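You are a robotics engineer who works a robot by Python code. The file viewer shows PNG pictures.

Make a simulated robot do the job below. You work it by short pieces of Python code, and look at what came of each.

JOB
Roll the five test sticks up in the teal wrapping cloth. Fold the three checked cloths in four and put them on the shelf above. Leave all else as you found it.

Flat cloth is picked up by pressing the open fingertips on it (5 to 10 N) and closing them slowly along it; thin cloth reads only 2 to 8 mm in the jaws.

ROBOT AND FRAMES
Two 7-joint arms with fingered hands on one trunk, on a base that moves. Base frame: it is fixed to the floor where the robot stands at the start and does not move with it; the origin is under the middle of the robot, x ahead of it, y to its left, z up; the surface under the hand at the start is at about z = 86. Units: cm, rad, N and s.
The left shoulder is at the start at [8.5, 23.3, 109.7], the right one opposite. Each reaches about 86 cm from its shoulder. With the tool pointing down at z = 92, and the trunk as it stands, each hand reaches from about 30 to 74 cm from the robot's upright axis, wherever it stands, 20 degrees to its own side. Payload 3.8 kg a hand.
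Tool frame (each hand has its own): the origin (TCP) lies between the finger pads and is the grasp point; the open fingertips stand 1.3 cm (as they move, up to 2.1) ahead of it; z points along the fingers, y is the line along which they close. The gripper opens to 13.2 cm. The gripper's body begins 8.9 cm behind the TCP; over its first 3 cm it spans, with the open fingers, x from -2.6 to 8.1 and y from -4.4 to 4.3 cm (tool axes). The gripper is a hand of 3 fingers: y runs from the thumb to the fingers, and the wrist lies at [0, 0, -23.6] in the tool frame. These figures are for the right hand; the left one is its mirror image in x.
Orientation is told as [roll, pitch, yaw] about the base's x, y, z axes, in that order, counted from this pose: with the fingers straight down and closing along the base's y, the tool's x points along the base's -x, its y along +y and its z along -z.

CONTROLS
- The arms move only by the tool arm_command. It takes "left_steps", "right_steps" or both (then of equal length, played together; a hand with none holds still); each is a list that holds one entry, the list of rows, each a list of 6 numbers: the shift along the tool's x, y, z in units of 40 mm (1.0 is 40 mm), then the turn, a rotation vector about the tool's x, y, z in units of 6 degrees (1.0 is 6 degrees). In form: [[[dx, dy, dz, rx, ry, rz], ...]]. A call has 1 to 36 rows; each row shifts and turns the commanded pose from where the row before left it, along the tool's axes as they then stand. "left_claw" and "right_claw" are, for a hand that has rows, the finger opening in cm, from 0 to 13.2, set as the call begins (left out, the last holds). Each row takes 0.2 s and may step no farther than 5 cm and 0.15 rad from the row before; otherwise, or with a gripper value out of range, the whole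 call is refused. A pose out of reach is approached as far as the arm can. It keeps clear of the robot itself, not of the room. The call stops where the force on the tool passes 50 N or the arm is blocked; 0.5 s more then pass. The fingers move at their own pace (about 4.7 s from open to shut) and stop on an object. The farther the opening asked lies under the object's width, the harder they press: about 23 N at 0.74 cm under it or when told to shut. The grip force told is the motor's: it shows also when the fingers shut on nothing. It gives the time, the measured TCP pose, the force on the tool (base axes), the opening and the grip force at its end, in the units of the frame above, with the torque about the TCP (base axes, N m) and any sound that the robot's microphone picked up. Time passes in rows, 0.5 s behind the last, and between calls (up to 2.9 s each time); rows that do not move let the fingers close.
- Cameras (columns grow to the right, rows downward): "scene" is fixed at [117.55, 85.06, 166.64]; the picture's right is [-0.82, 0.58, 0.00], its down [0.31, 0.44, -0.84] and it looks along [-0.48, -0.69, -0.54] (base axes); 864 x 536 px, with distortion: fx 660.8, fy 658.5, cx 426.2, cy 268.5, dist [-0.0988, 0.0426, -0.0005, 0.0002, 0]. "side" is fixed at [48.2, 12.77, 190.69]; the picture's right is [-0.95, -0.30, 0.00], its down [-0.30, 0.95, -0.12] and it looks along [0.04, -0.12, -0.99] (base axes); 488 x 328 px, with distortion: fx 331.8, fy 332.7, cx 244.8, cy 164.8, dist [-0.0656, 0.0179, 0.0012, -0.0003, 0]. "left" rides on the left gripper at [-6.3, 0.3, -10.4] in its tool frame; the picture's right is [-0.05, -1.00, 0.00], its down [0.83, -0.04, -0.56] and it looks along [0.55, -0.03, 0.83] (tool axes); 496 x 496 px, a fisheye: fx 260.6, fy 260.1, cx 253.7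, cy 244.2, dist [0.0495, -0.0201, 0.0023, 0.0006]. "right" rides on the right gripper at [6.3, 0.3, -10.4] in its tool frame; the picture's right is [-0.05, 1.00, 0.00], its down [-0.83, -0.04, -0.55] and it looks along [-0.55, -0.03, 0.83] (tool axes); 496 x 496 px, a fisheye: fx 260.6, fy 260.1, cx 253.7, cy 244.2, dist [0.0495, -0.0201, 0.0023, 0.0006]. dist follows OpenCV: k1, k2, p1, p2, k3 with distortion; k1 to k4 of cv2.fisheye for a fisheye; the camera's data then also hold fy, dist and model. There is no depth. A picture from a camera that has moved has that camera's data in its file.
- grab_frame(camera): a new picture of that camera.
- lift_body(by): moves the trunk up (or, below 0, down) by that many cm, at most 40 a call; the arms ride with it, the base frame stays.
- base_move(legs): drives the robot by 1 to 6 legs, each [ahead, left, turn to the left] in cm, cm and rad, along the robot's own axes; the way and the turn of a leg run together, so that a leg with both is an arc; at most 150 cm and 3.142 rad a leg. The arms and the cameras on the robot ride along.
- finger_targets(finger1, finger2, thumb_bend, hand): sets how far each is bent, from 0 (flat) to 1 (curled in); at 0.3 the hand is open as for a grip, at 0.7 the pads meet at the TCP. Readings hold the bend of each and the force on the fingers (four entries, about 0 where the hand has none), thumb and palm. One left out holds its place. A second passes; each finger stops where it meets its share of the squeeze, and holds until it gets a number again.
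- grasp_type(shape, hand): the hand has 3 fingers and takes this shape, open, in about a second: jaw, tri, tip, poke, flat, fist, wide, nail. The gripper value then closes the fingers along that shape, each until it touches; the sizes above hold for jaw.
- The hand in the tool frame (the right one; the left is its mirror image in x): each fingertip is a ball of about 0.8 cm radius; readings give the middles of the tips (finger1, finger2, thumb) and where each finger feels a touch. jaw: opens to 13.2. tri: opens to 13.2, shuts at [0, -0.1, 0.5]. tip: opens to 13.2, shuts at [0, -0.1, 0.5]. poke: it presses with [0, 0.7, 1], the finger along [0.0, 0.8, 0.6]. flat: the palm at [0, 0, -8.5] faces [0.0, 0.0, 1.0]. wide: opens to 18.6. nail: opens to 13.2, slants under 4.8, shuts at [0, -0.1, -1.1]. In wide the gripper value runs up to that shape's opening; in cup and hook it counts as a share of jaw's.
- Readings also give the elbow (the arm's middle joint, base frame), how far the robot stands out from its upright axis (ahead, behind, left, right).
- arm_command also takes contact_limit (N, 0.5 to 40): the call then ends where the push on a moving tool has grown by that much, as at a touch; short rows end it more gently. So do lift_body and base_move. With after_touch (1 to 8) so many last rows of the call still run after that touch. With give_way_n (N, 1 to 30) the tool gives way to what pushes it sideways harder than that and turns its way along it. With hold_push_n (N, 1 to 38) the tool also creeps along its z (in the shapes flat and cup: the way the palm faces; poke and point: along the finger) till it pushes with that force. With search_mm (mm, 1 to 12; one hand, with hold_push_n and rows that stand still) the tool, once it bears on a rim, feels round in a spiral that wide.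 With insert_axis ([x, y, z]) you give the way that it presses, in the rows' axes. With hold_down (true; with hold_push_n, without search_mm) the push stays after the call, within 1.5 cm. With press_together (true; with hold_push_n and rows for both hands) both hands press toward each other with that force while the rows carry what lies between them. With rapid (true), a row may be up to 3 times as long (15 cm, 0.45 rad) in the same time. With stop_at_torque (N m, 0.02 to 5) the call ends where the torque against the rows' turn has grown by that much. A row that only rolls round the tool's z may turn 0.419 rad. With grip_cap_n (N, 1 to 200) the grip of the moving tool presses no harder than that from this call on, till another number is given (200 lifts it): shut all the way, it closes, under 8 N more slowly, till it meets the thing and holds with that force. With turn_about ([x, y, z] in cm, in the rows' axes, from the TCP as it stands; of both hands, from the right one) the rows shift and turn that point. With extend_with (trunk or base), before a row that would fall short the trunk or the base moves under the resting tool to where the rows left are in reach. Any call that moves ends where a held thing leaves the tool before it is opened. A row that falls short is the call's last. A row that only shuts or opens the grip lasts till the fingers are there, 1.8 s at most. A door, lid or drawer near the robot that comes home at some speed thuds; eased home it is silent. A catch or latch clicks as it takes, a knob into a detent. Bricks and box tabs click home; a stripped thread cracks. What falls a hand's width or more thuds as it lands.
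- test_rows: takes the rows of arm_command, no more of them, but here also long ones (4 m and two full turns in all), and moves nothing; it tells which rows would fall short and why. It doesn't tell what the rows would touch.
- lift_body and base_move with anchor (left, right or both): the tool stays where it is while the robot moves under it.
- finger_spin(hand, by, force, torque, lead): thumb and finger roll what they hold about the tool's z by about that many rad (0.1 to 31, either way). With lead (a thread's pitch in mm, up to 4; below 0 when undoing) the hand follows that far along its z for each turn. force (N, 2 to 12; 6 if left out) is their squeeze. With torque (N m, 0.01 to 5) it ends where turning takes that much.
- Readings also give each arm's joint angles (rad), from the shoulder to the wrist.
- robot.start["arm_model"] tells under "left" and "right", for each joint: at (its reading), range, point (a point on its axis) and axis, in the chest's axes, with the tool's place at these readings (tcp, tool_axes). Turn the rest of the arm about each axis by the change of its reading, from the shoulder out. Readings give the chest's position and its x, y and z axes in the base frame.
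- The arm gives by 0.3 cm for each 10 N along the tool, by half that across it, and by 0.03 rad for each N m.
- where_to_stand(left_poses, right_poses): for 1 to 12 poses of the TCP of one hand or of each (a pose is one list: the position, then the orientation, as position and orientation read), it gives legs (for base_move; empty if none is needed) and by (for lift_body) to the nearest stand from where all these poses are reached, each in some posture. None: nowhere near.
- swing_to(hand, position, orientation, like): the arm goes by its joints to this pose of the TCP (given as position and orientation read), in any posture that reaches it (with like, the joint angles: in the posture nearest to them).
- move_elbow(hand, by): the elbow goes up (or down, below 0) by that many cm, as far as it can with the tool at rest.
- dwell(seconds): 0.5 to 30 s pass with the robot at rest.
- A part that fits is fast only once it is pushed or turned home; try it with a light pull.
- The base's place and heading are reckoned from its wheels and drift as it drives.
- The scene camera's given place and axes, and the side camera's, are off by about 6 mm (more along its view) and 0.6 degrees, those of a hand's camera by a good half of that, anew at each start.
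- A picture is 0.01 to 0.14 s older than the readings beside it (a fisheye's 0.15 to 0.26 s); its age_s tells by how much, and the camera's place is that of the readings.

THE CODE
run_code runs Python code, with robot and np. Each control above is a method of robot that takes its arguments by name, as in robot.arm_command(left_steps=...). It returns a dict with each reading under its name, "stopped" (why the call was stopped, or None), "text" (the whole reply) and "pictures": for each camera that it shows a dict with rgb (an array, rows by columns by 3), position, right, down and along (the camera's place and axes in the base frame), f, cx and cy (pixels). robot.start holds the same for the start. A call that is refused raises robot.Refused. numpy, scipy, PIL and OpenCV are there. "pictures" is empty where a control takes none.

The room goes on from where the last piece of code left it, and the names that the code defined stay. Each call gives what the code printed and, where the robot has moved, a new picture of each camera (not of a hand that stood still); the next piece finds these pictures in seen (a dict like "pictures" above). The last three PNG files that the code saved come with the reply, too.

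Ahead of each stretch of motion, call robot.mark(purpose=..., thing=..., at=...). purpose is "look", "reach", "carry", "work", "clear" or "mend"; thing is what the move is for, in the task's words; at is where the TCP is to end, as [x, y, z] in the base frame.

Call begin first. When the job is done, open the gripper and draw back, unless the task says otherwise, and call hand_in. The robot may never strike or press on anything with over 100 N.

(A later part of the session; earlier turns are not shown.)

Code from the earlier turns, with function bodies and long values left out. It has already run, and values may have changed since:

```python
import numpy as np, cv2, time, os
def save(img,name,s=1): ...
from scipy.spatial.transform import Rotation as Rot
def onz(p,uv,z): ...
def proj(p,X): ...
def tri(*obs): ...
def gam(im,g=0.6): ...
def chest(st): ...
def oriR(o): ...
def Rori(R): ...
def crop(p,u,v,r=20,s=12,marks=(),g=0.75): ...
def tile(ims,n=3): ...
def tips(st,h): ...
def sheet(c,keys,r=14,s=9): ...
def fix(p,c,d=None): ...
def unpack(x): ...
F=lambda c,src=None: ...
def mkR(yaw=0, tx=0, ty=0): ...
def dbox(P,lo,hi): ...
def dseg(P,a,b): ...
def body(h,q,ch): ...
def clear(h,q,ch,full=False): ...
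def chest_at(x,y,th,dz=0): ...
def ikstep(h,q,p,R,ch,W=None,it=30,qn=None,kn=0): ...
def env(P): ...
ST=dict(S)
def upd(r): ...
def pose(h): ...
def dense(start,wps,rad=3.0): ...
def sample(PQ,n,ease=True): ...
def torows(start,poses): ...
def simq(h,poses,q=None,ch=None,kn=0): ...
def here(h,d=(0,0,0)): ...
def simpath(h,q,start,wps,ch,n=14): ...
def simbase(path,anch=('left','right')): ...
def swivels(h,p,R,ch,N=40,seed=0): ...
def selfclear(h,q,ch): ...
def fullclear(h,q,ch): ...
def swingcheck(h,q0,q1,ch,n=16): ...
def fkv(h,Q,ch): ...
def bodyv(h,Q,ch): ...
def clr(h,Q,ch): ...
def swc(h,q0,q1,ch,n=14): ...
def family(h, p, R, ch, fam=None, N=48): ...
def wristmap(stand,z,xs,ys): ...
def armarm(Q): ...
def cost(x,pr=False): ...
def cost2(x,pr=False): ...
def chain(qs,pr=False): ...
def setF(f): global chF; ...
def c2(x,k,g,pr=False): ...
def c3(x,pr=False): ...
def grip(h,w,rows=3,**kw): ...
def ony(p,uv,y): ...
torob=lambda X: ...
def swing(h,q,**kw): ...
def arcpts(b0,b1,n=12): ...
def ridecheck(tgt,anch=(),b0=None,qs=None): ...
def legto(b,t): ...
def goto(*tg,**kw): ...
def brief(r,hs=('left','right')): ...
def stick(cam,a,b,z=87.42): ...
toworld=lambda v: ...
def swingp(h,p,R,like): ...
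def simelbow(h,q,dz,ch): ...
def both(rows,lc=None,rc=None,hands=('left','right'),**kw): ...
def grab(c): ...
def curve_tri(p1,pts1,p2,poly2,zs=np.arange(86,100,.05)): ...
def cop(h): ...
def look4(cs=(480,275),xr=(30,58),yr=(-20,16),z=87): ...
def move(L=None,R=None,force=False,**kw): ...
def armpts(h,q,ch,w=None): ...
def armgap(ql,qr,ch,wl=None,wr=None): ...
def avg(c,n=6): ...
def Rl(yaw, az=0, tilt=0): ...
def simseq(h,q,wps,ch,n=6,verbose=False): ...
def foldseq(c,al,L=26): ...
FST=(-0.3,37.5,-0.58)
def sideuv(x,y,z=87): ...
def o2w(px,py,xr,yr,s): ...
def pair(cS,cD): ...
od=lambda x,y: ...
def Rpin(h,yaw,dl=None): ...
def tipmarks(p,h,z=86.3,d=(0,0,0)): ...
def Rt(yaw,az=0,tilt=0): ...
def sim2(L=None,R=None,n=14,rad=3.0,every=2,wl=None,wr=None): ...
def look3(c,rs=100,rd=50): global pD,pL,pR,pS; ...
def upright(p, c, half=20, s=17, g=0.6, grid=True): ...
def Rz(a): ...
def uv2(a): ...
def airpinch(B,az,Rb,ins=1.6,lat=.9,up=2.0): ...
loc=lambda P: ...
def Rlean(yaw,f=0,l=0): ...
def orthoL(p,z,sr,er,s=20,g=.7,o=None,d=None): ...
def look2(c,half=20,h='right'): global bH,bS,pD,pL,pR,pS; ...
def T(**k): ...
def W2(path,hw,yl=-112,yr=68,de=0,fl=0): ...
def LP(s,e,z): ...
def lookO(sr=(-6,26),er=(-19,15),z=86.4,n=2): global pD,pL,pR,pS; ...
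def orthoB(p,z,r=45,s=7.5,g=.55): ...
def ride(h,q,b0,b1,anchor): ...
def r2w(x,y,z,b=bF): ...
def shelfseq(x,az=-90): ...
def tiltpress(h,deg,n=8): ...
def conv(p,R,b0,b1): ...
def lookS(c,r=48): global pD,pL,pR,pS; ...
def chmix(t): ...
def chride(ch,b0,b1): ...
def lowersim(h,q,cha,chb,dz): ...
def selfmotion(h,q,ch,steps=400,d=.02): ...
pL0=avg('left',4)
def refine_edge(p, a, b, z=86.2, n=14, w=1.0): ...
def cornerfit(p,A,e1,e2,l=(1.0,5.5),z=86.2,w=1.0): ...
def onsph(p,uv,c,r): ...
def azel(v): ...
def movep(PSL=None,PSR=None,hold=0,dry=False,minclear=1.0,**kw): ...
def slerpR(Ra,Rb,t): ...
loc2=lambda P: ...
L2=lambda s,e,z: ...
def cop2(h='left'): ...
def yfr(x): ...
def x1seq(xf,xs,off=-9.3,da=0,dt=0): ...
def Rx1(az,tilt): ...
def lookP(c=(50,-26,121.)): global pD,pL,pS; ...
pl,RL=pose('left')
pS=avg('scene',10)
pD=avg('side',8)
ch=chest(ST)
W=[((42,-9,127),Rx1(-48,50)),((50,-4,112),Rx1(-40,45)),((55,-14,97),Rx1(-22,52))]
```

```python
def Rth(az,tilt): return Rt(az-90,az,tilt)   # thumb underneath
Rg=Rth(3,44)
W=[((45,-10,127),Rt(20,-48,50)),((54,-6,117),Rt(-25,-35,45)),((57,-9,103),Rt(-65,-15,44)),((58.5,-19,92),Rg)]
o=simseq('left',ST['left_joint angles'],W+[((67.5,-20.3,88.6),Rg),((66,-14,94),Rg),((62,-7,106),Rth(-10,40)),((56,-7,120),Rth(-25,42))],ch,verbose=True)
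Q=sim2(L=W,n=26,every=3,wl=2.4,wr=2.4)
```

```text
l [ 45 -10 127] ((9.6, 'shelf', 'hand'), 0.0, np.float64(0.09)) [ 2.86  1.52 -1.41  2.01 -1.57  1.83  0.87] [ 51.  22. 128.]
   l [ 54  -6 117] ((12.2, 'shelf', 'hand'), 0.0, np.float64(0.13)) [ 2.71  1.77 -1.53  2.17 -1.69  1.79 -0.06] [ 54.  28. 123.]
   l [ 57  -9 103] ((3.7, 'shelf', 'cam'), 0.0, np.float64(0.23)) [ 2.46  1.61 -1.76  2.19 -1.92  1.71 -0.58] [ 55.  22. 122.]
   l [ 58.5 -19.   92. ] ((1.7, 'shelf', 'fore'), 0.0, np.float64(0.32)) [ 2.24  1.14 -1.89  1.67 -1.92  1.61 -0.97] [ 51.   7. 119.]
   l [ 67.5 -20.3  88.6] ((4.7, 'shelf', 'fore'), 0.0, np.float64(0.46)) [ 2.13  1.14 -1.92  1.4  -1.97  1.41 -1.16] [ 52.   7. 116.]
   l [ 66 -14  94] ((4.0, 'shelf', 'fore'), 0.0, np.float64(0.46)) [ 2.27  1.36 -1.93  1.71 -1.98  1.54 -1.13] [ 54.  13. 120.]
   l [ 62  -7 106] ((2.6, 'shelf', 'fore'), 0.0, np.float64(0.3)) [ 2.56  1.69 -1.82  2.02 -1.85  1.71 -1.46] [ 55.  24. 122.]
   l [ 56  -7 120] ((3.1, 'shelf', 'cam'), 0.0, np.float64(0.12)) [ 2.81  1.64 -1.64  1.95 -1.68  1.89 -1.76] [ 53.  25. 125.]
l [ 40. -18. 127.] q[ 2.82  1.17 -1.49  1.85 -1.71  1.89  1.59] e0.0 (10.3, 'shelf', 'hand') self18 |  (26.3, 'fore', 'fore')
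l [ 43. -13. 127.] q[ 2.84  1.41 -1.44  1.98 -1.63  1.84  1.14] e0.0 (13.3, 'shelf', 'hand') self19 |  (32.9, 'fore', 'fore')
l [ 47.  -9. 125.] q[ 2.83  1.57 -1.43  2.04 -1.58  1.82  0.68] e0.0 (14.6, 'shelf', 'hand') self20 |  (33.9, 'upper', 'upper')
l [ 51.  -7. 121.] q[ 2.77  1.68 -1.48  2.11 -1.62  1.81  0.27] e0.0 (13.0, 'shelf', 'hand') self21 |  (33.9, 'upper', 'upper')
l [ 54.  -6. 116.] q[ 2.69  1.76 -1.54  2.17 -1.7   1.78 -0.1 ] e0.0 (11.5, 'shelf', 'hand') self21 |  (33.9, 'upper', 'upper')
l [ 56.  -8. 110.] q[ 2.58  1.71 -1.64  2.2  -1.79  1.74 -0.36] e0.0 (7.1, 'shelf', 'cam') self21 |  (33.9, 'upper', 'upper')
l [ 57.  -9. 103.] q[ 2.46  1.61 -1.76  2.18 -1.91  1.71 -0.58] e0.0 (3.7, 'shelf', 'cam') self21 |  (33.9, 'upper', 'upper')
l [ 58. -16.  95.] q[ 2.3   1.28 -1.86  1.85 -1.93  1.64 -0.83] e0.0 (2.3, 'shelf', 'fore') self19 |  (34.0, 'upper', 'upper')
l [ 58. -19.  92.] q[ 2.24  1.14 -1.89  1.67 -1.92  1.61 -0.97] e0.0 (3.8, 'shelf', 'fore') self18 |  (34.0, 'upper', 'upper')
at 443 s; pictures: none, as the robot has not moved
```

```python
Rg=Rth(-12,46)
W=[((45,-10,127),Rt(20,-48,50)),((55,-6,116),Rt(-30,-38,47)),((59,-7,100),Rt(-80,-25,48)),((60,-12,93),Rth(-17,48)),((60,-18.5,91),Rg)]
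o=simseq('left',ST['left_joint angles'],W+[((67.5,-20.3,88.6),Rg),((66,-14,93),Rth(-17,48)),((63,-5,104),Rth(-22,46)),((57,-5,120),Rth(-30,45))],ch,verbose=True)
Q=sim2(L=W,n=27,every=3,wl=2.4,wr=2.4); print(min(s[2] for s in Q['left']))
```

```text
l [ 45 -10 127] ((9.6, 'shelf', 'hand'), 0.0, np.float64(0.09)) [ 2.86  1.52 -1.41  2.01 -1.57  1.83  0.87] [ 51.  22. 128.]
   l [ 55  -6 116] ((12.4, 'shelf', 'hand'), 0.0, np.float64(0.13)) [ 2.69  1.83 -1.54  2.21 -1.73  1.71 -0.15] [ 54.  29. 121.]
   l [ 59  -7 100] ((7.2, 'shelf', 'cam'), 0.0, np.float64(0.17)) [ 2.38  1.8  -1.8   2.35 -2.14  1.54 -0.8 ] [ 55.  27. 119.]
   l [ 60 -12  93] ((9.4, 'shelf', 'cam'), 0.0, np.float64(0.2)) [ 2.26  1.52 -1.92  2.15 -2.22  1.5  -1.13] [ 55.  18. 119.]
   l [ 60.  -18.5  91. ] ((7.0, 'shelf', 'fore'), 0.0, np.float64(0.51)) [ 2.21  1.28 -1.9   1.85 -2.11  1.48 -1.1 ] [ 54.  11. 118.]
   l [ 67.5 -20.3  88.6] ((6.4, 'table', 'hand'), 0.0, np.float64(0.59)) [ 2.13  1.27 -1.92  1.6  -2.14  1.29 -1.25] [ 54.  11. 117.]
   l [ 66 -14  93] ((7.8, 'table', 'hand'), 0.0, np.float64(0.57)) [ 2.24  1.53 -1.94  1.94 -2.22  1.36 -1.28] [ 56.  19. 119.]
   l [ 63  -5 104] ((8.7, 'shelf', 'fore'), 0.0, np.float64(0.29)) [ 2.51  1.89 -1.81  2.22 -2.03  1.56 -1.61] [ 55.  30. 119.]
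   l [ 57  -5 120] ((7.2, 'shelf', 'cam'), 0.0, np.float64(0.15)) [ 2.79  1.75 -1.58  2.04 -1.71  1.85 -1.87] [ 54.  28. 123.]
l [ 40. -18. 127.] q[ 2.82  1.19 -1.48  1.86 -1.71  1.88  1.56] e0.0 (10.5, 'shelf', 'hand') self18 |  (26.7, 'fore', 'fore')
l [ 44. -12. 127.] q[ 2.85  1.45 -1.43  1.99 -1.61  1.84  1.05] e0.0 (14.0, 'shelf', 'hand') self20 |  (33.8, 'upper', 'upper')
l [ 48.  -9. 124.] q[ 2.81  1.62 -1.44  2.08 -1.6   1.8   0.57] e0.0 (14.0, 'shelf', 'hand') self20 |  (33.9, 'upper', 'upper')
l [ 52.  -7. 119.] q[ 2.74  1.76 -1.5   2.16 -1.67  1.75  0.11] e0.0 (12.6, 'shelf', 'hand') self21 |  (33.9, 'upper', 'upper')
l [ 56.  -6. 113.] q[ 2.64  1.85 -1.58  2.25 -1.78  1.68 -0.28] e0.0 (11.4, 'shelf', 'hand') self21 |  (33.9, 'upper', 'upper')
l [ 57.  -7. 106.] q[ 2.51  1.85 -1.69  2.32 -1.94  1.6  -0.57] e0.0 (7.7, 'shelf', 'cam') self21 |  (33.9, 'upper', 'upper')
l [ 59.  -7. 100.] q[ 2.37  1.78 -1.81  2.33 -2.14  1.54 -0.82] e0.0 (8.9, 'shelf', 'cam') self21 |  (34.0, 'upper', 'upper')
l [ 60. -11.  94.] q[ 2.28  1.56 -1.91  2.18 -2.21  1.51 -1.08] e0.0 (10.0, 'shelf', 'fore') self21 |  (34.0, 'upper', 'upper')
l [ 60. -18.  91.] q[ 2.21  1.28 -1.9   1.85 -2.11  1.48 -1.1 ] e0.0 (7.0, 'shelf', 'fore') self19 |  (34.1, 'upper', 'upper')
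(7.0, 'shelf', 'fore')
at 443 s; pictures: none, as the robot has not moved
```

```python
W=[((44,-10.5,127),Rt(20,-48,50)),((53,-7.5,116),Rt(-30,-38,46)),((57.5,-8.5,100),Rt(-80,-25,47)),((59,-13,93),Rth(-17,48)),((60,-18.5,91),Rg)]
sm=simq('left',sample(dense(pose('left'),W,3),27)); print(min(s[2] for s in sm),max(s[0][1] for s in sm),max(s[0][3] for s in sm))
robot.mark(purpose='reach',thing='beige checked cloth',at=[67.3,-20,88.6])
move(L=W,n=27,hold=1,minclear=4)
pL=avg('left',6); pS=avg('scene',6); pD=avg('side',3)
save(tile([crop(pL,248,230,r=113,s=3,g=.7),crop(pS,335,270,r=42,s=8,g=.6)],2),'a.png')
```

```text
(5.6, 'shelf', 'cam') 1.773657236757697 2.3197754957701875
t 449.2 stopped: None
  left [ 59.97 -18.58  90.95] [  46.    -0.1 -102. ] F [-0.8, -0.2, -0.2] w 2.36 gf 0.0 elb [ 54.  11. 118.] q [ 2.15  1.29 -1.82  1.85 -2.13  1.51 -1.12] (7.1, 'shelf', 'fore')
at 449 s; pictures: scene, left, side, a.png
```

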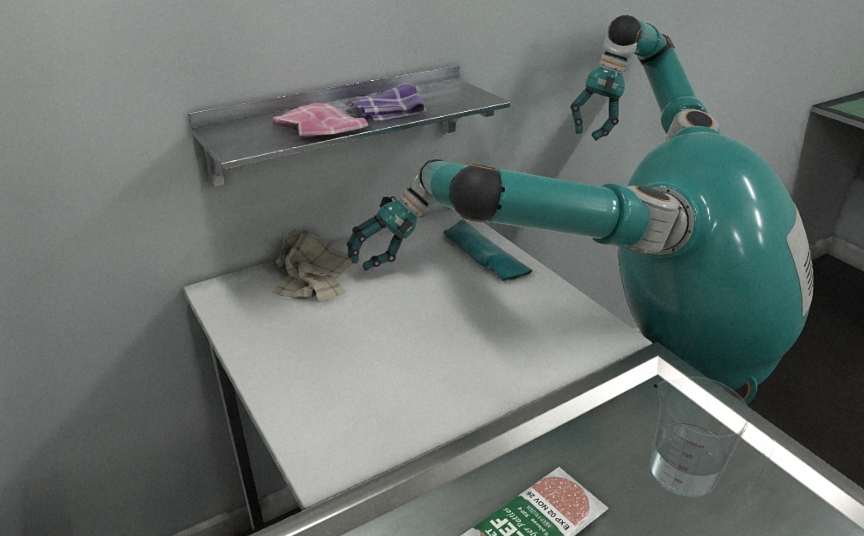

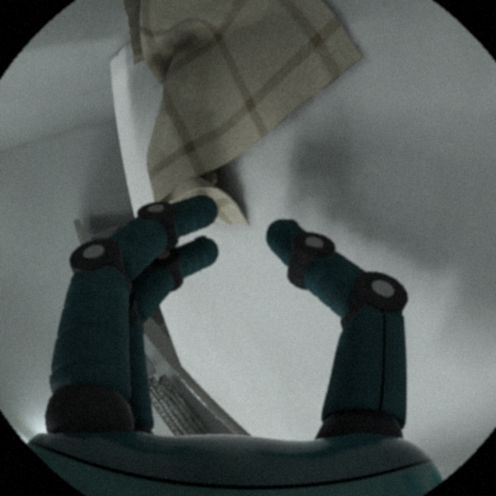

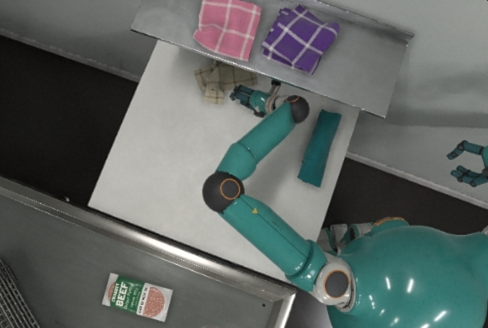

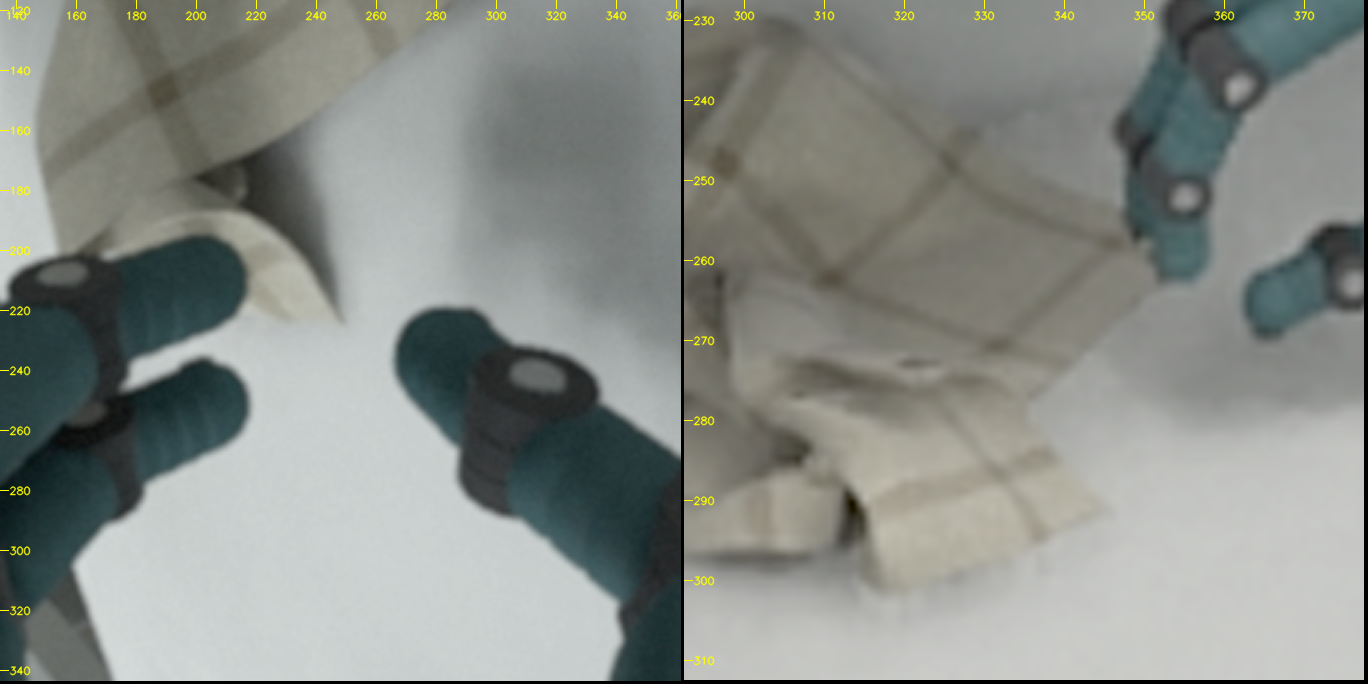

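```python
pL=avg('left',12); pS=avg('scene',10)
iL,bL=upright(pL,(66,-20.5,87.5),6,60,g=.9)
Ac=onz(pL,(249,224),86.15); print('corner (hand cam)',Ac.round(2),'flat corner',onz(pL,(364,59),86.2).round(2),pL['position'])
save(tile([iL,crop(pL,210,190,r=44,s=8,g=.9)],2),'a.png')
for k,v in {'edge line':((230,197),(338,283.5)),'arch':((200,186.5),(332,275.3)),'arch2':((210,187),(334,277))}.items(): print(k,T(L=v[0],S=v[1]))
```

```text
corner (hand cam) [ 64.64 -16.58  86.15] flat corner [ 55.8  -26.35  86.2 ] [ 51.081 -23.248  98.058]
edge line (array([ 65.42, -18.91,  87.14]), [0.18, 0.18])
arch (array([ 66.19, -20.  ,  88.93]), [0.12, 0.12])
arch2 (array([ 65.8 , -19.88,  88.41]), [0.14, 0.14])
at 449 s; pictures: a.png
```

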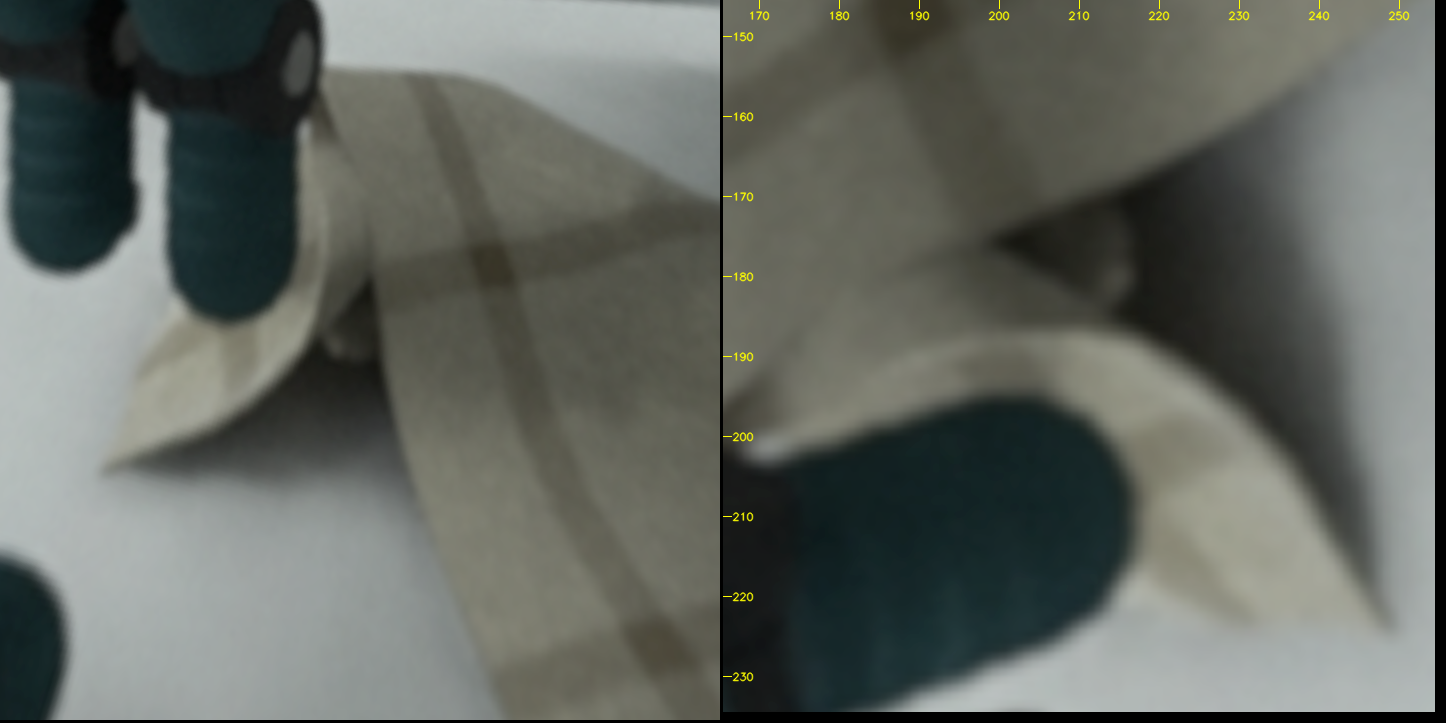

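```python
Rg=Rth(-10,44); th=np.array([0,-2.35,.42])
TH=[(62.0,-19.9,87.9),(64.3,-20.3,87.35),(66.8,-20.35,87.35),(66.8,-18.1,87.4)]
W=[(np.array(t)-Rg@th,Rg) for t in TH]
for p,R in W: print(p.round(2),(p+R@np.array([-1.2,2.35,.5])).round(1),(p+R@np.array([1.2,2.35,.5])).round(1))
move(L=W[:3],n=8,rad=1.0,lc=3.0,hold=1)
pL=avg('left',8); pS=avg('scene',6)
save(tile([crop(pL,248,220,r=85,s=4,g=.8),crop(pS,335,275,r=34,s=10,g=.6)],2),'a.png'); print(tips(ST,'left').round(2))
```

```text
[ 63.38 -20.14  89.83] [ 65.2 -21.7  91.1] [ 65.6 -19.3  91.1]
[ 65.68 -20.54  89.28] [ 67.5 -22.1  90.6] [ 67.9 -19.7  90.6]
[ 68.18 -20.59  89.28] [ 70.  -22.1  90.6] [ 70.4 -19.8  90.6]
[ 68.18 -18.34  89.33] [ 70.  -19.9  90.6] [ 70.4 -17.5  90.6]
t 451.1 stopped: None
  left [ 68.19 -20.54  89.32] [ 43.8   0.3 -99.8] F [-0.9, -0.4, 0.2] w 3.13 gf 0.1 elb [ 54.  11. 116.] q [ 2.08  1.27 -1.81  1.53 -2.09  1.33 -1.33] (7.4, 'shelf', 'fore')
[[ 70.04 -22.03  90.5 ]
 [ 70.4  -19.74  90.55]
 [ 66.74 -20.31  87.29]]
at 451 s; pictures: scene, left, side, a.png
```

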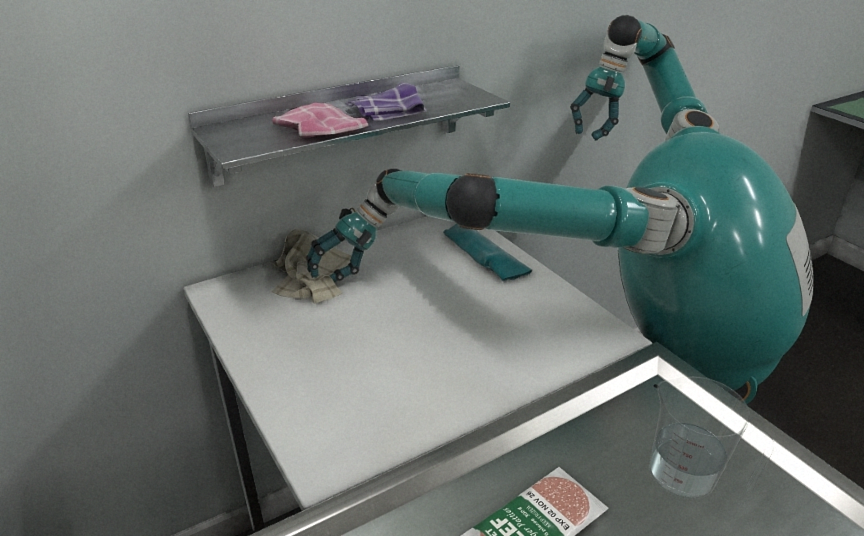

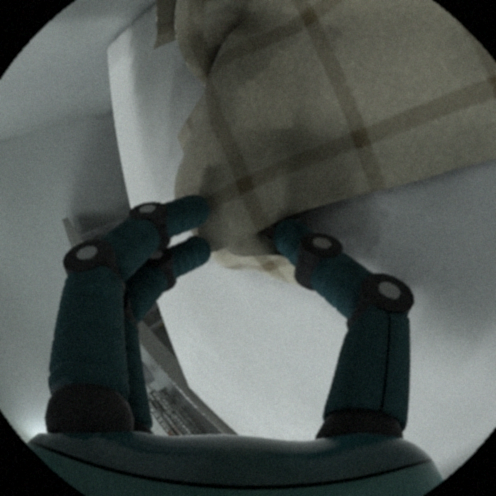

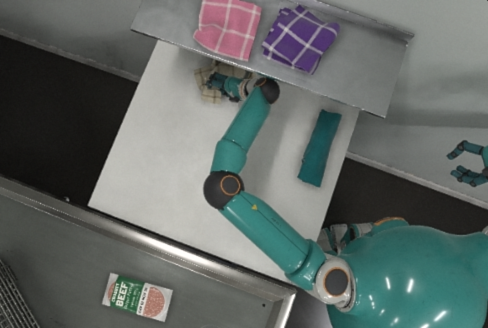

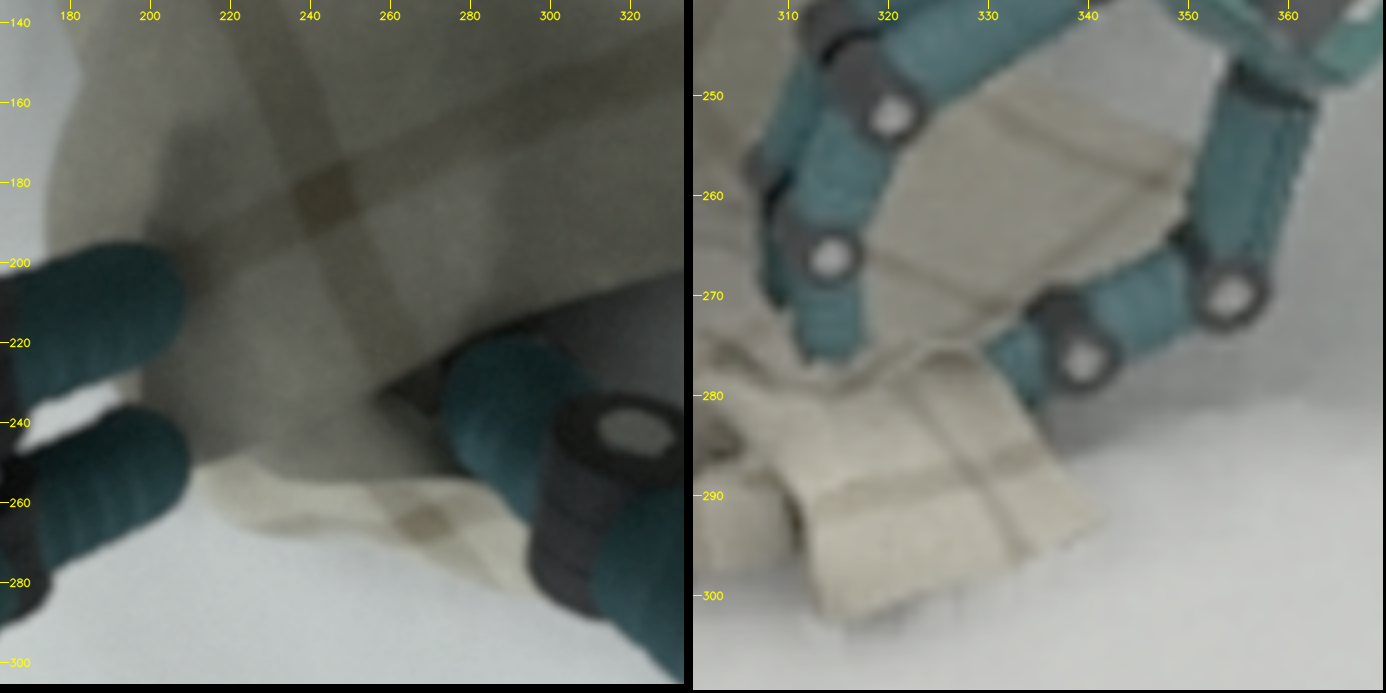

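```python
print('cross',T(L=(267,265),S=(328.5,287.3)))
print('top',T(L=(280,254),S=(328.8,276)),T(L=(288,258),S=(330.5,278)))
print('corner',onz(pS,(341.5,292.5),86.15),'(fixed frame)')
for z in (86.5,87,87.5,88): print(z,onz(pL,(256,235),z).round(1),onz(pL,(268,246),z).round(1),onz(pL,(278,253),z).round(1))
print('thumb px',proj(pS,tips(ST,'left')),proj(pL,tips(ST,'left')),ST['left_finger forces'],ST['left_force'])
iL,bL=upright(pL,(67,-20,87.5),5,70,g=1.0); save(iL,'a.png')
```

```text
cross (array([ 68.1 , -18.17,  87.73]), [0.09, 0.09])
top (array([ 66.56, -20.1 ,  88.83]), [0.41, 0.41]) (array([ 66.37, -19.76,  88.46]), [0.39, 0.39])
corner [ 65.832 -17.104  86.15 ] (fixed frame)
86.5 [ 69.9 -19.   86.5] [ 69.  -18.5  86.5] [ 68.2 -18.3  86.5]
87 [ 69.4 -19.3  87. ] [ 68.5 -18.8  87. ] [ 67.8 -18.6  87. ]
87.5 [ 68.9 -19.6  87.5] [ 68.  -19.2  87.5] [ 67.4 -19.   87.5]
88 [ 68.4 -20.   88. ] [ 67.6 -19.6  88. ] [ 67.  -19.4  88. ]
thumb px [[310.874 270.7  ]
 [314.365 276.105]
 [329.949 282.256]] [[191.244 206.085]
 [194.377 247.149]
 [289.659 231.5  ]] [0.0, 0.0, 0.0, 0.0, 0.0, 0.0] [-0.9, -0.4, 0.2]
at 451 s; pictures: a.png
```

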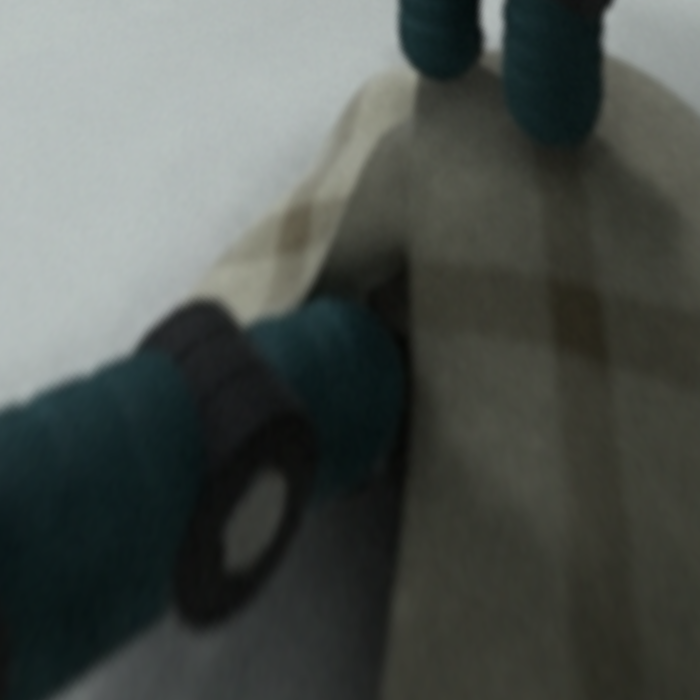

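```python
pl,RL=pose('left')
movep([(pl+np.array(d),RL) for d in [(-.1,.5,-.05),(-.1,1.05,-.05),(.3,1.45,0),(.8,1.7,.15),(1.1,1.9,.35)]],None,hold=1)
pL=avg('left',8); pS=avg('scene',6)
save(tile([crop(pL,248,220,r=85,s=4,g=.8),crop(pS,330,278,r=34,s=10,g=.6)],2),'a.png'); print(tips(ST,'left').round(2))
```

```text
sim left (7.4, 'table', 'hand') 0.0 margin 0.67 [ 2.08  1.33 -1.82  1.58 -2.1   1.32 -1.34]
t 452.4 stopped: None
  left [ 69.33 -18.64  89.63] [ 43.9   0.3 -99.8] F [-0.6, -0.4, -0.1] w 3.13 gf 0.0 elb [ 55.  12. 116.] q [ 2.08  1.33 -1.81  1.58 -2.11  1.32 -1.34] (7.7, 'shelf', 'fore')
[[ 71.18 -20.13  90.81]
 [ 71.54 -17.84  90.86]
 [ 67.89 -18.41  87.6 ]]
at 452 s; pictures: scene, left, side, a.png
```

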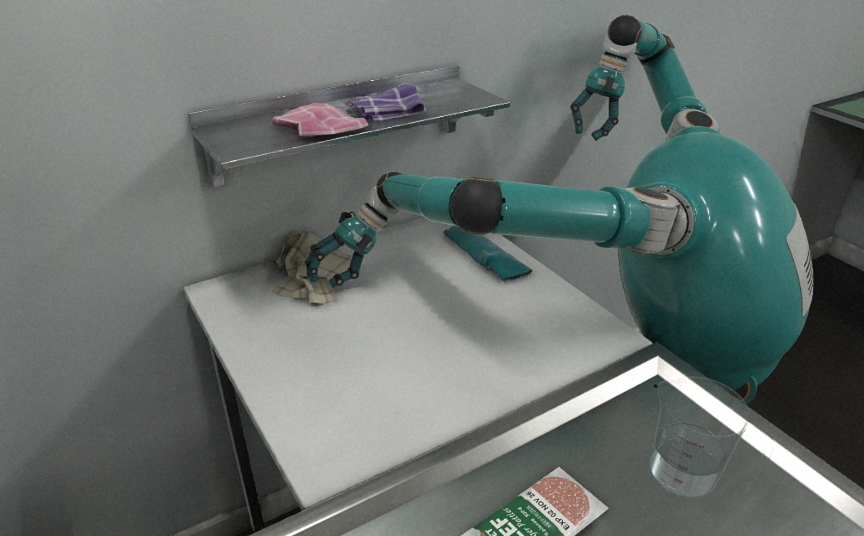

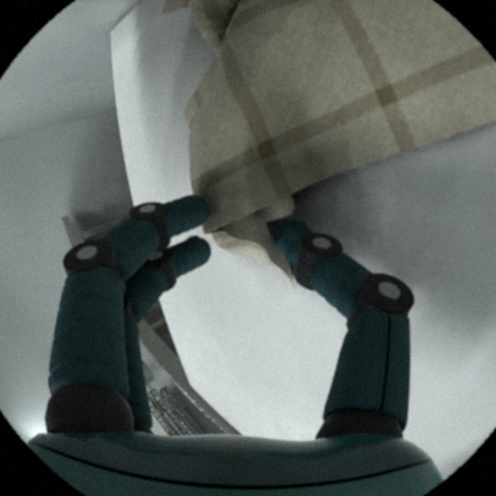

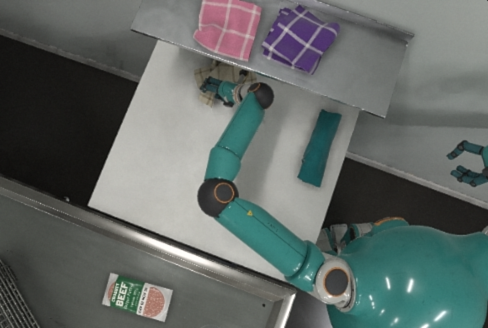

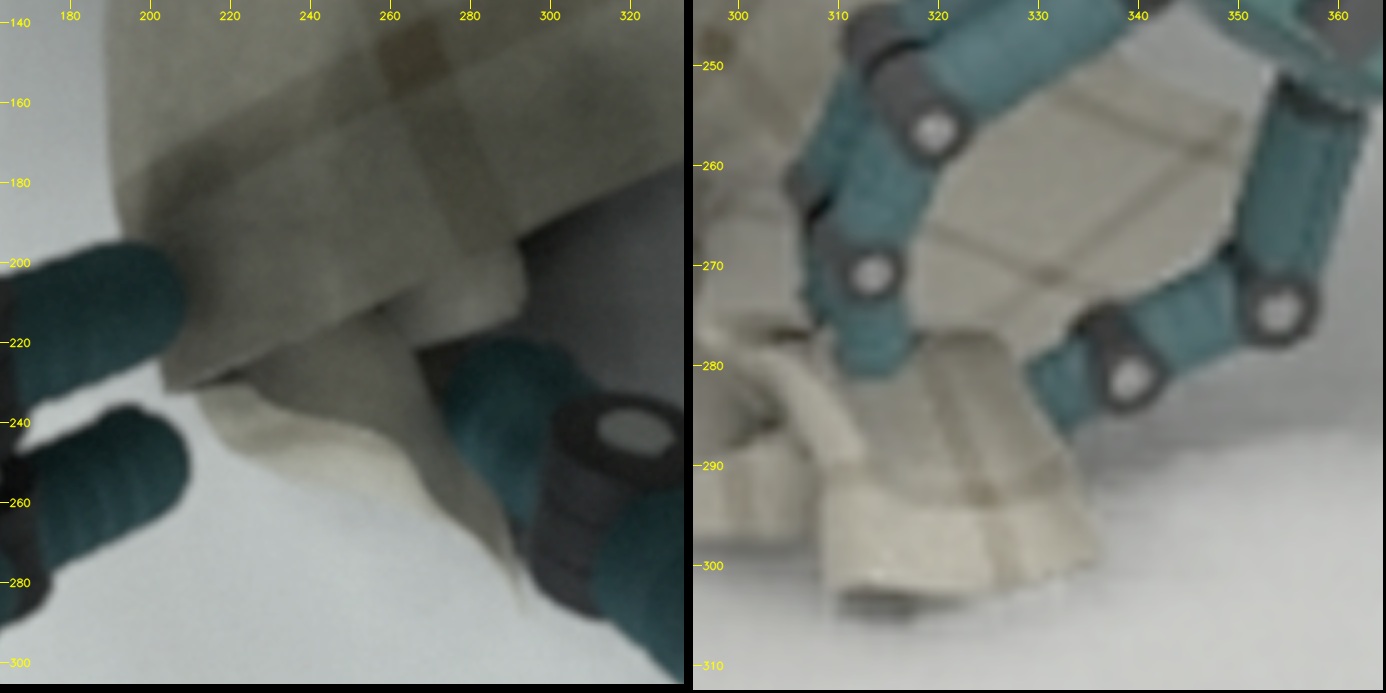

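```python
print('corner',T(L=(293.5,286),S=(336.5,299)))
for uvS in [(326.3,278),(329,282.5),(332.5,290),(334.5,294)]:
    best=min(((T(L=uvL,S=uvS)[1][0],uvL) for uvL in [tuple(np.array(a)+(np.array(b)-np.array(a))*t) for a,b in(((258,211),(266,222)),((266,222),(277,246)),((277,246),(289,266)),((289,266),(293.5,286))) for t in np.linspace(0,1,8)]))
    print(uvS,np.round(best[1]),T(L=best[1],S=uvS))
print('cross',onz(pS,(324,293),88),onz(pS,(324,293),87))
iL,bL=upright(pL,(68.5,-18,87.8),4,80,g=1.0); save(tile([iL,crop(pS,326,288,r=20,s=16,g=.8,marks=proj(pS,tips(ST,'left')+[.36,-.64,-.2]))],2),'a.png')
```

```text
corner (array([ 68.22, -14.6 ,  86.92]), [0.1, 0.1])
(326.3, 278) [266. 222.] (array([ 67.88, -19.48,  89.27]), [0.01, 0.01])
(329, 282.5) [274. 239.] (array([ 67.9 , -18.41,  88.75]), [0.02, 0.02])
(332.5, 290) [286. 260.] (array([ 67.99, -16.8 ,  87.81]), [0.0, 0.0])
(334.5, 294) [290. 272.] (array([ 68.05, -15.86,  87.37]), [0.03, 0.03])
cross [ 70.057 -16.595  88.   ] [ 69.453 -17.898  87.   ]
at 452 s; pictures: a.png
```

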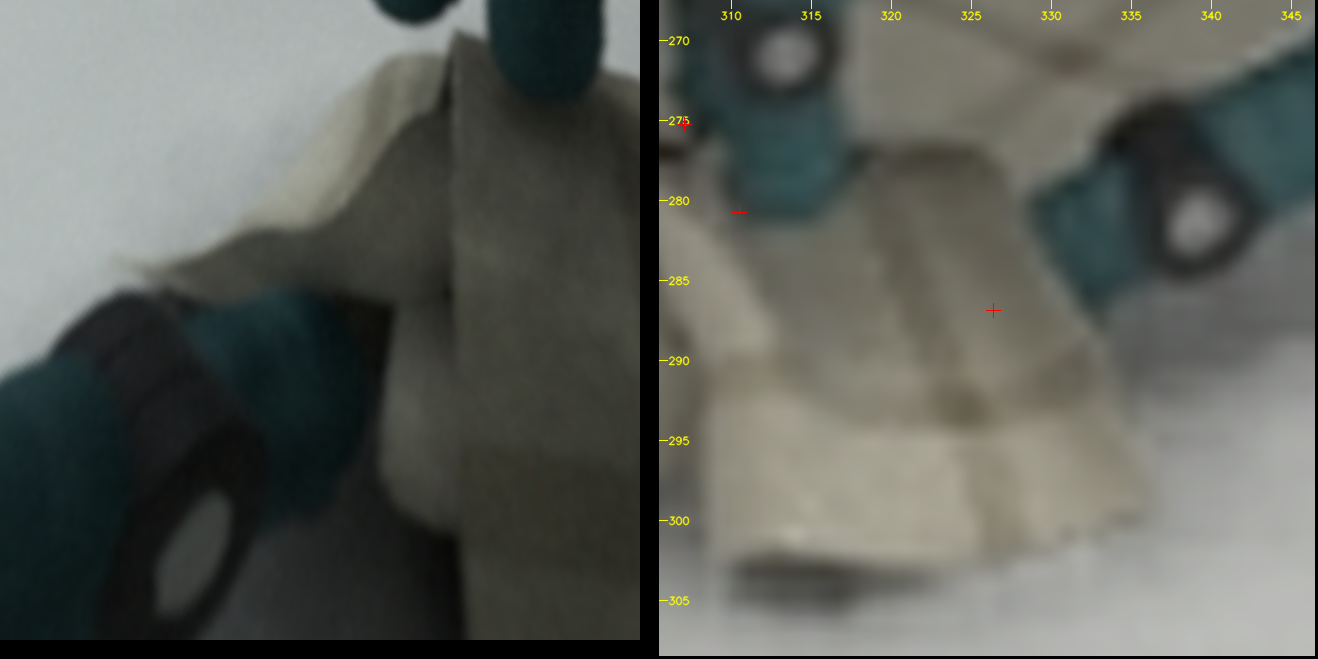

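```python
pl,RL=pose('left')
movep([(pl+np.array(d),RL) for d in [(.15,.2,-.3),(.7,.5,-.33),(1.3,.65,-.3),(1.7,.7,-.25)]],None,hold=1)
pL=avg('left',8); pS=avg('scene',6)
save(tile([crop(pL,248,220,r=85,s=4,g=.8),crop(pS,322,286,r=28,s=12,g=.7,marks=proj(pS,tips(ST,'left')+[.1,-.5,-.2]))],2),'a.png'); print(tips(ST,'left').round(2))
```

```text
sim left (7.4, 'table', 'hand') 0.0 margin 0.69 [ 2.06  1.35 -1.82  1.55 -2.11  1.28 -1.37]
t 453.6 stopped: None
  left [ 71.01 -17.89  89.39] [ 43.9   0.3 -99.8] F [-0.7, -0.4, 0.0] w 3.13 gf 0.1 elb [ 55.  13. 116.] q [ 2.09  1.35 -1.85  1.56 -2.1   1.27 -1.36] (7.5, 'table', 'hand')
[[ 72.86 -19.38  90.57]
 [ 73.22 -17.09  90.62]
 [ 69.57 -17.66  87.36]]
at 454 s; pictures: scene, left, side, a.png
```

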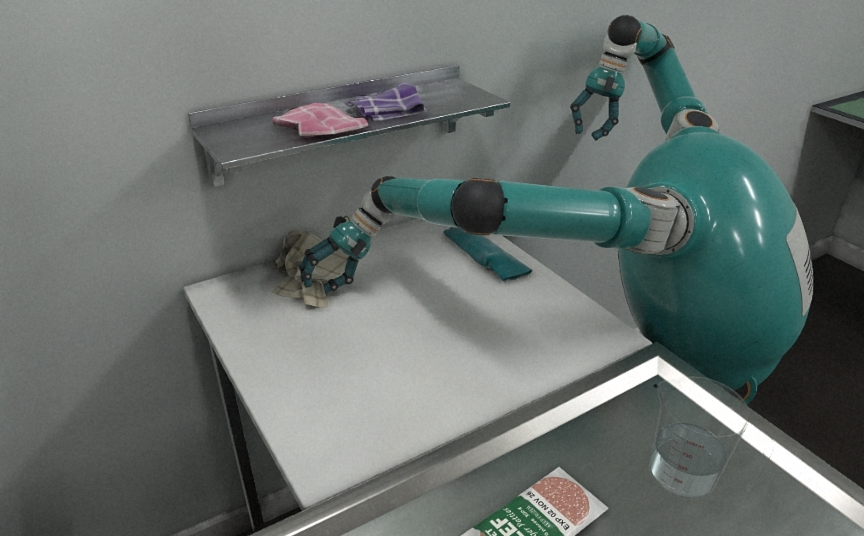

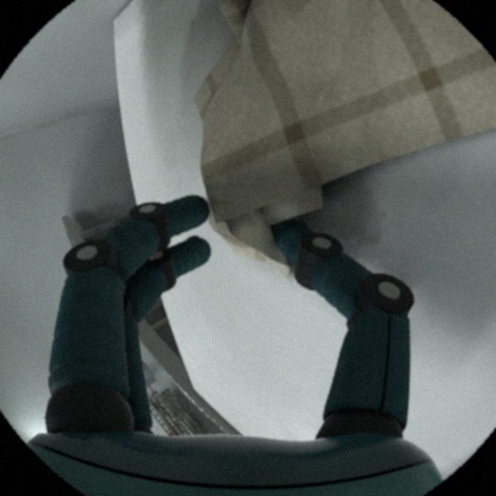

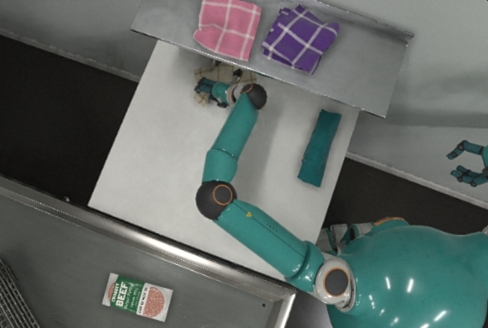

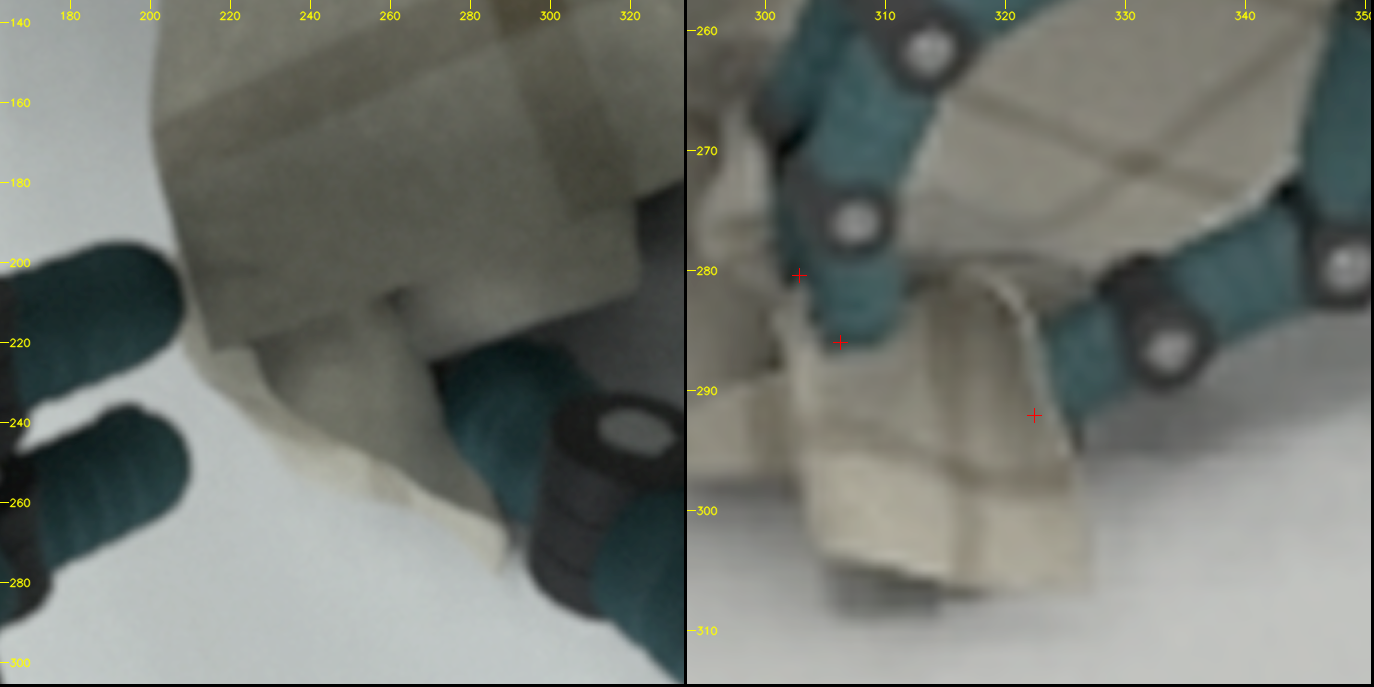

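```python
grip('left',0,rows=7)
pL=avg('left',6); pS=avg('scene',6)
save(tile([crop(pL,248,220,r=85,s=4,g=.8),crop(pS,318,286,r=28,s=12,g=.7)],2),'a.png')
```

```text
t 456.9 stopped: None
  left [ 70.98 -17.91  89.39] [ 43.9   0.3 -99.8] F [-0.6, -0.4, 0.1] w 0.0 gf 23.1 elb [ 55.  13. 116.] q [ 2.09  1.35 -1.85  1.56 -2.1   1.27 -1.36] (7.6, 'table', 'hand')
at 457 s; pictures: scene, left, side, a.png
```

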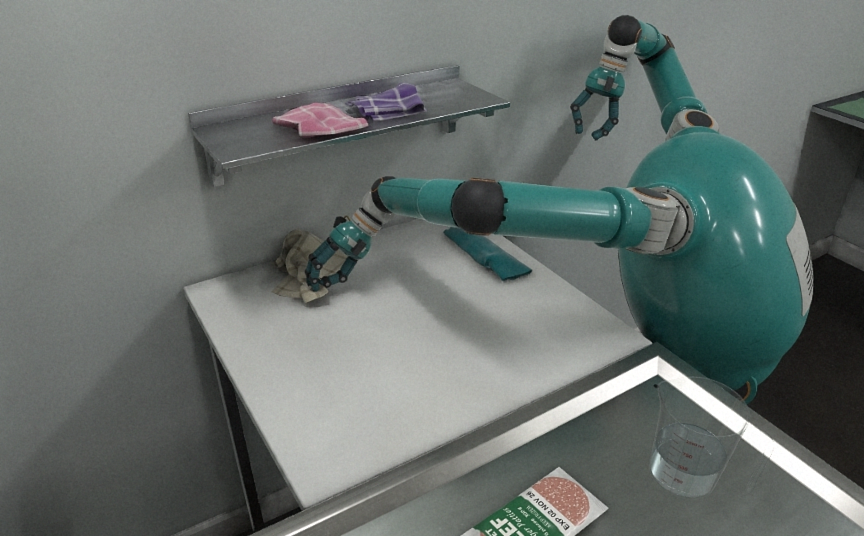

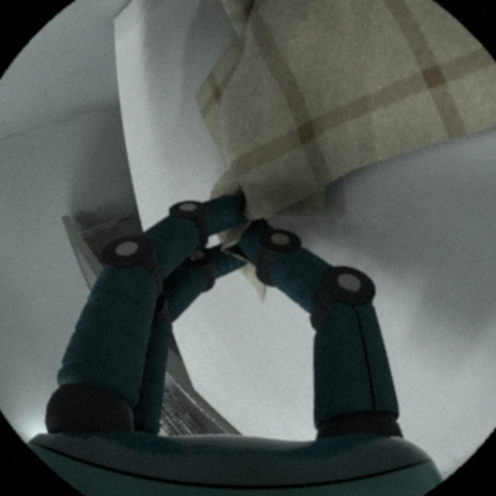

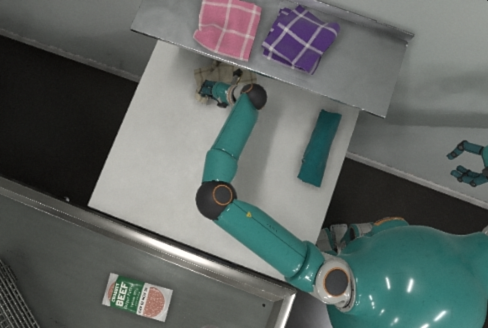

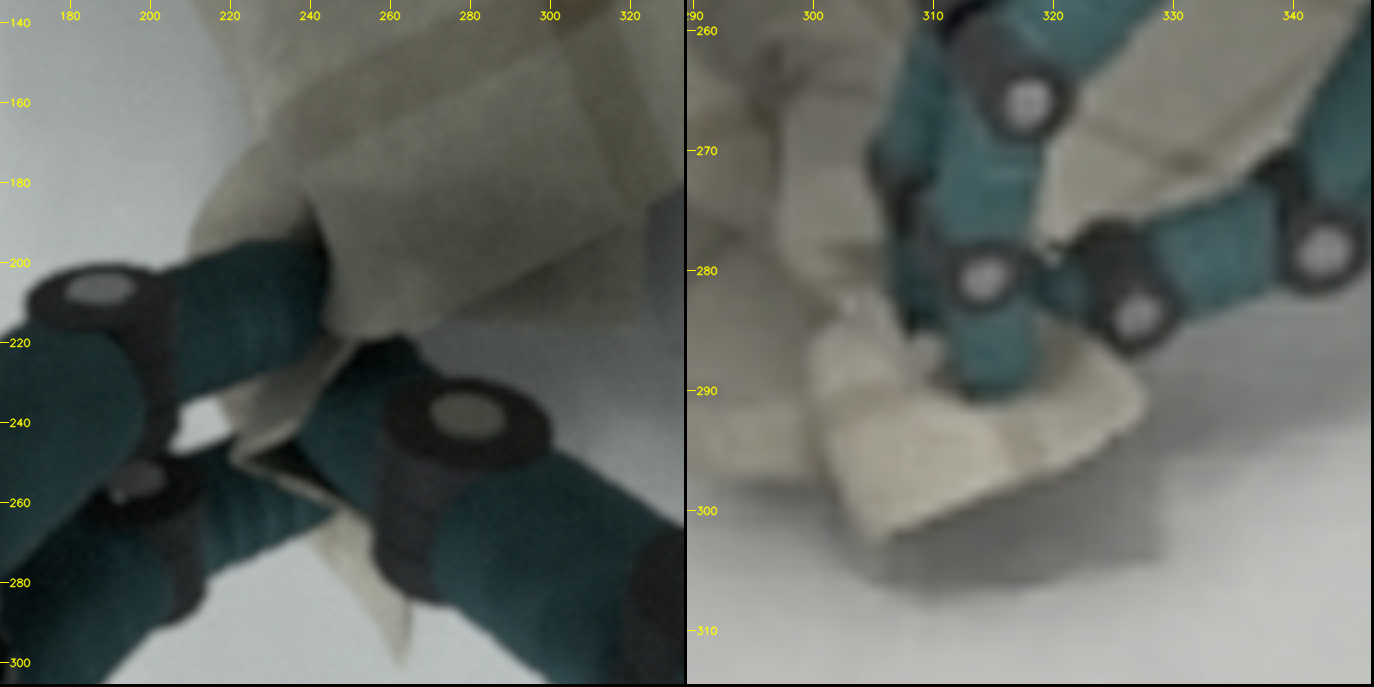

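```python
ch=chest(ST); bP=list(ST['robot x, y, heading']); p=pose('left')[0]
pe,Re=conv((52,35,125),Rt(-122,-42,36),FST,bP); print(pe.round(1))
W1=[(p+[-1,3,2.5],Rth(-12,44)),((66,-8,98),Rth(-18,44)),((63,-6.5,108),Rth(-22,42))]
W2=[((58,-7,121),Rt(-125,-32,42)),((50,-8.5,125),Rt(-140,-55,38)),(pe,Re)]
o=simseq('left',ST['left_joint angles'],W1+W2,ch,verbose=True)
print(ride('left',o[-1][3],bP,FST,False))
```

```text
[ 44.   -8.9 125. ]
   l [ 70.  -14.9  91.9] ((7.4, 'shelf', 'fore'), 0.0, np.float64(0.7)) [ 2.15  1.48 -1.85  1.73 -2.12  1.31 -1.38] [ 56.  17. 118.]
   l [66 -8 98] ((7.6, 'shelf', 'fore'), 0.0, np.float64(0.44)) [ 2.29  1.77 -1.81  2.08 -2.1   1.43 -1.49] [ 56.  26. 119.]
   l [ 63.   -6.5 108. ] ((5.3, 'shelf', 'cam'), 0.0, np.float64(0.37)) [ 2.49  1.82 -1.66  2.07 -1.88  1.63 -1.72] [ 55.  28. 120.]
   l [ 58  -7 121] ((5.3, 'shelf', 'cam'), 0.0, np.float64(0.17)) [ 2.71  1.7  -1.5   1.9  -1.69  1.84 -2.01] [ 54.  26. 124.]
   l [ 50.   -8.5 125. ] ((12.2, 'shelf', 'cam'), 0.0, np.float64(0.17)) [ 2.79  1.63 -1.41  1.84 -1.44  1.81 -2.13] [ 53.  25. 126.]
   l [ 44.   -8.9 125. ] ((15.8, 'shelf', 'cam'), 0.0, np.float64(0.17)) [ 2.79  1.62 -1.36  1.87 -1.26  1.73 -2.21] [ 53.  24. 126.]
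(array([ 2.791,  1.62 , -1.36 ,  1.87 , -1.26 ,  1.73 , -2.207]), np.float64(8.0), np.float64(1.62), 0)
at 457 s; pictures: none, as the robot has not moved
```

```python
robot.mark(purpose='carry',thing='beige checked cloth',at=[float(v) for v in pe.round(1)])
W1=[(p+[-1,3,2.5],Rth(-12,44)),((66,-8.5,98),Rth(-18,44)),((63,-7,107),Rth(-22,42))]
move(L=W1,n=12,minclear=4)
pL=avg('left',4); pS=avg('scene',4)
save(tile([crop(pL,280,200,r=113,s=3,g=.7),crop(pS,350,260,r=85,s=4,g=.7)],2),'a.png')
```

```text
t 459.7 stopped: None
  left [ 63.04  -6.91 106.95] [  42.2   -0.1 -112. ] F [-0.4, -0.9, -0.4] w 0.0 gf 23.4 elb [ 55.  28. 120.] q [ 2.4   1.81 -1.6   2.08 -1.9   1.62 -1.69] (5.3, 'shelf', 'cam')
at 460 s; pictures: scene, left, side, a.png
```

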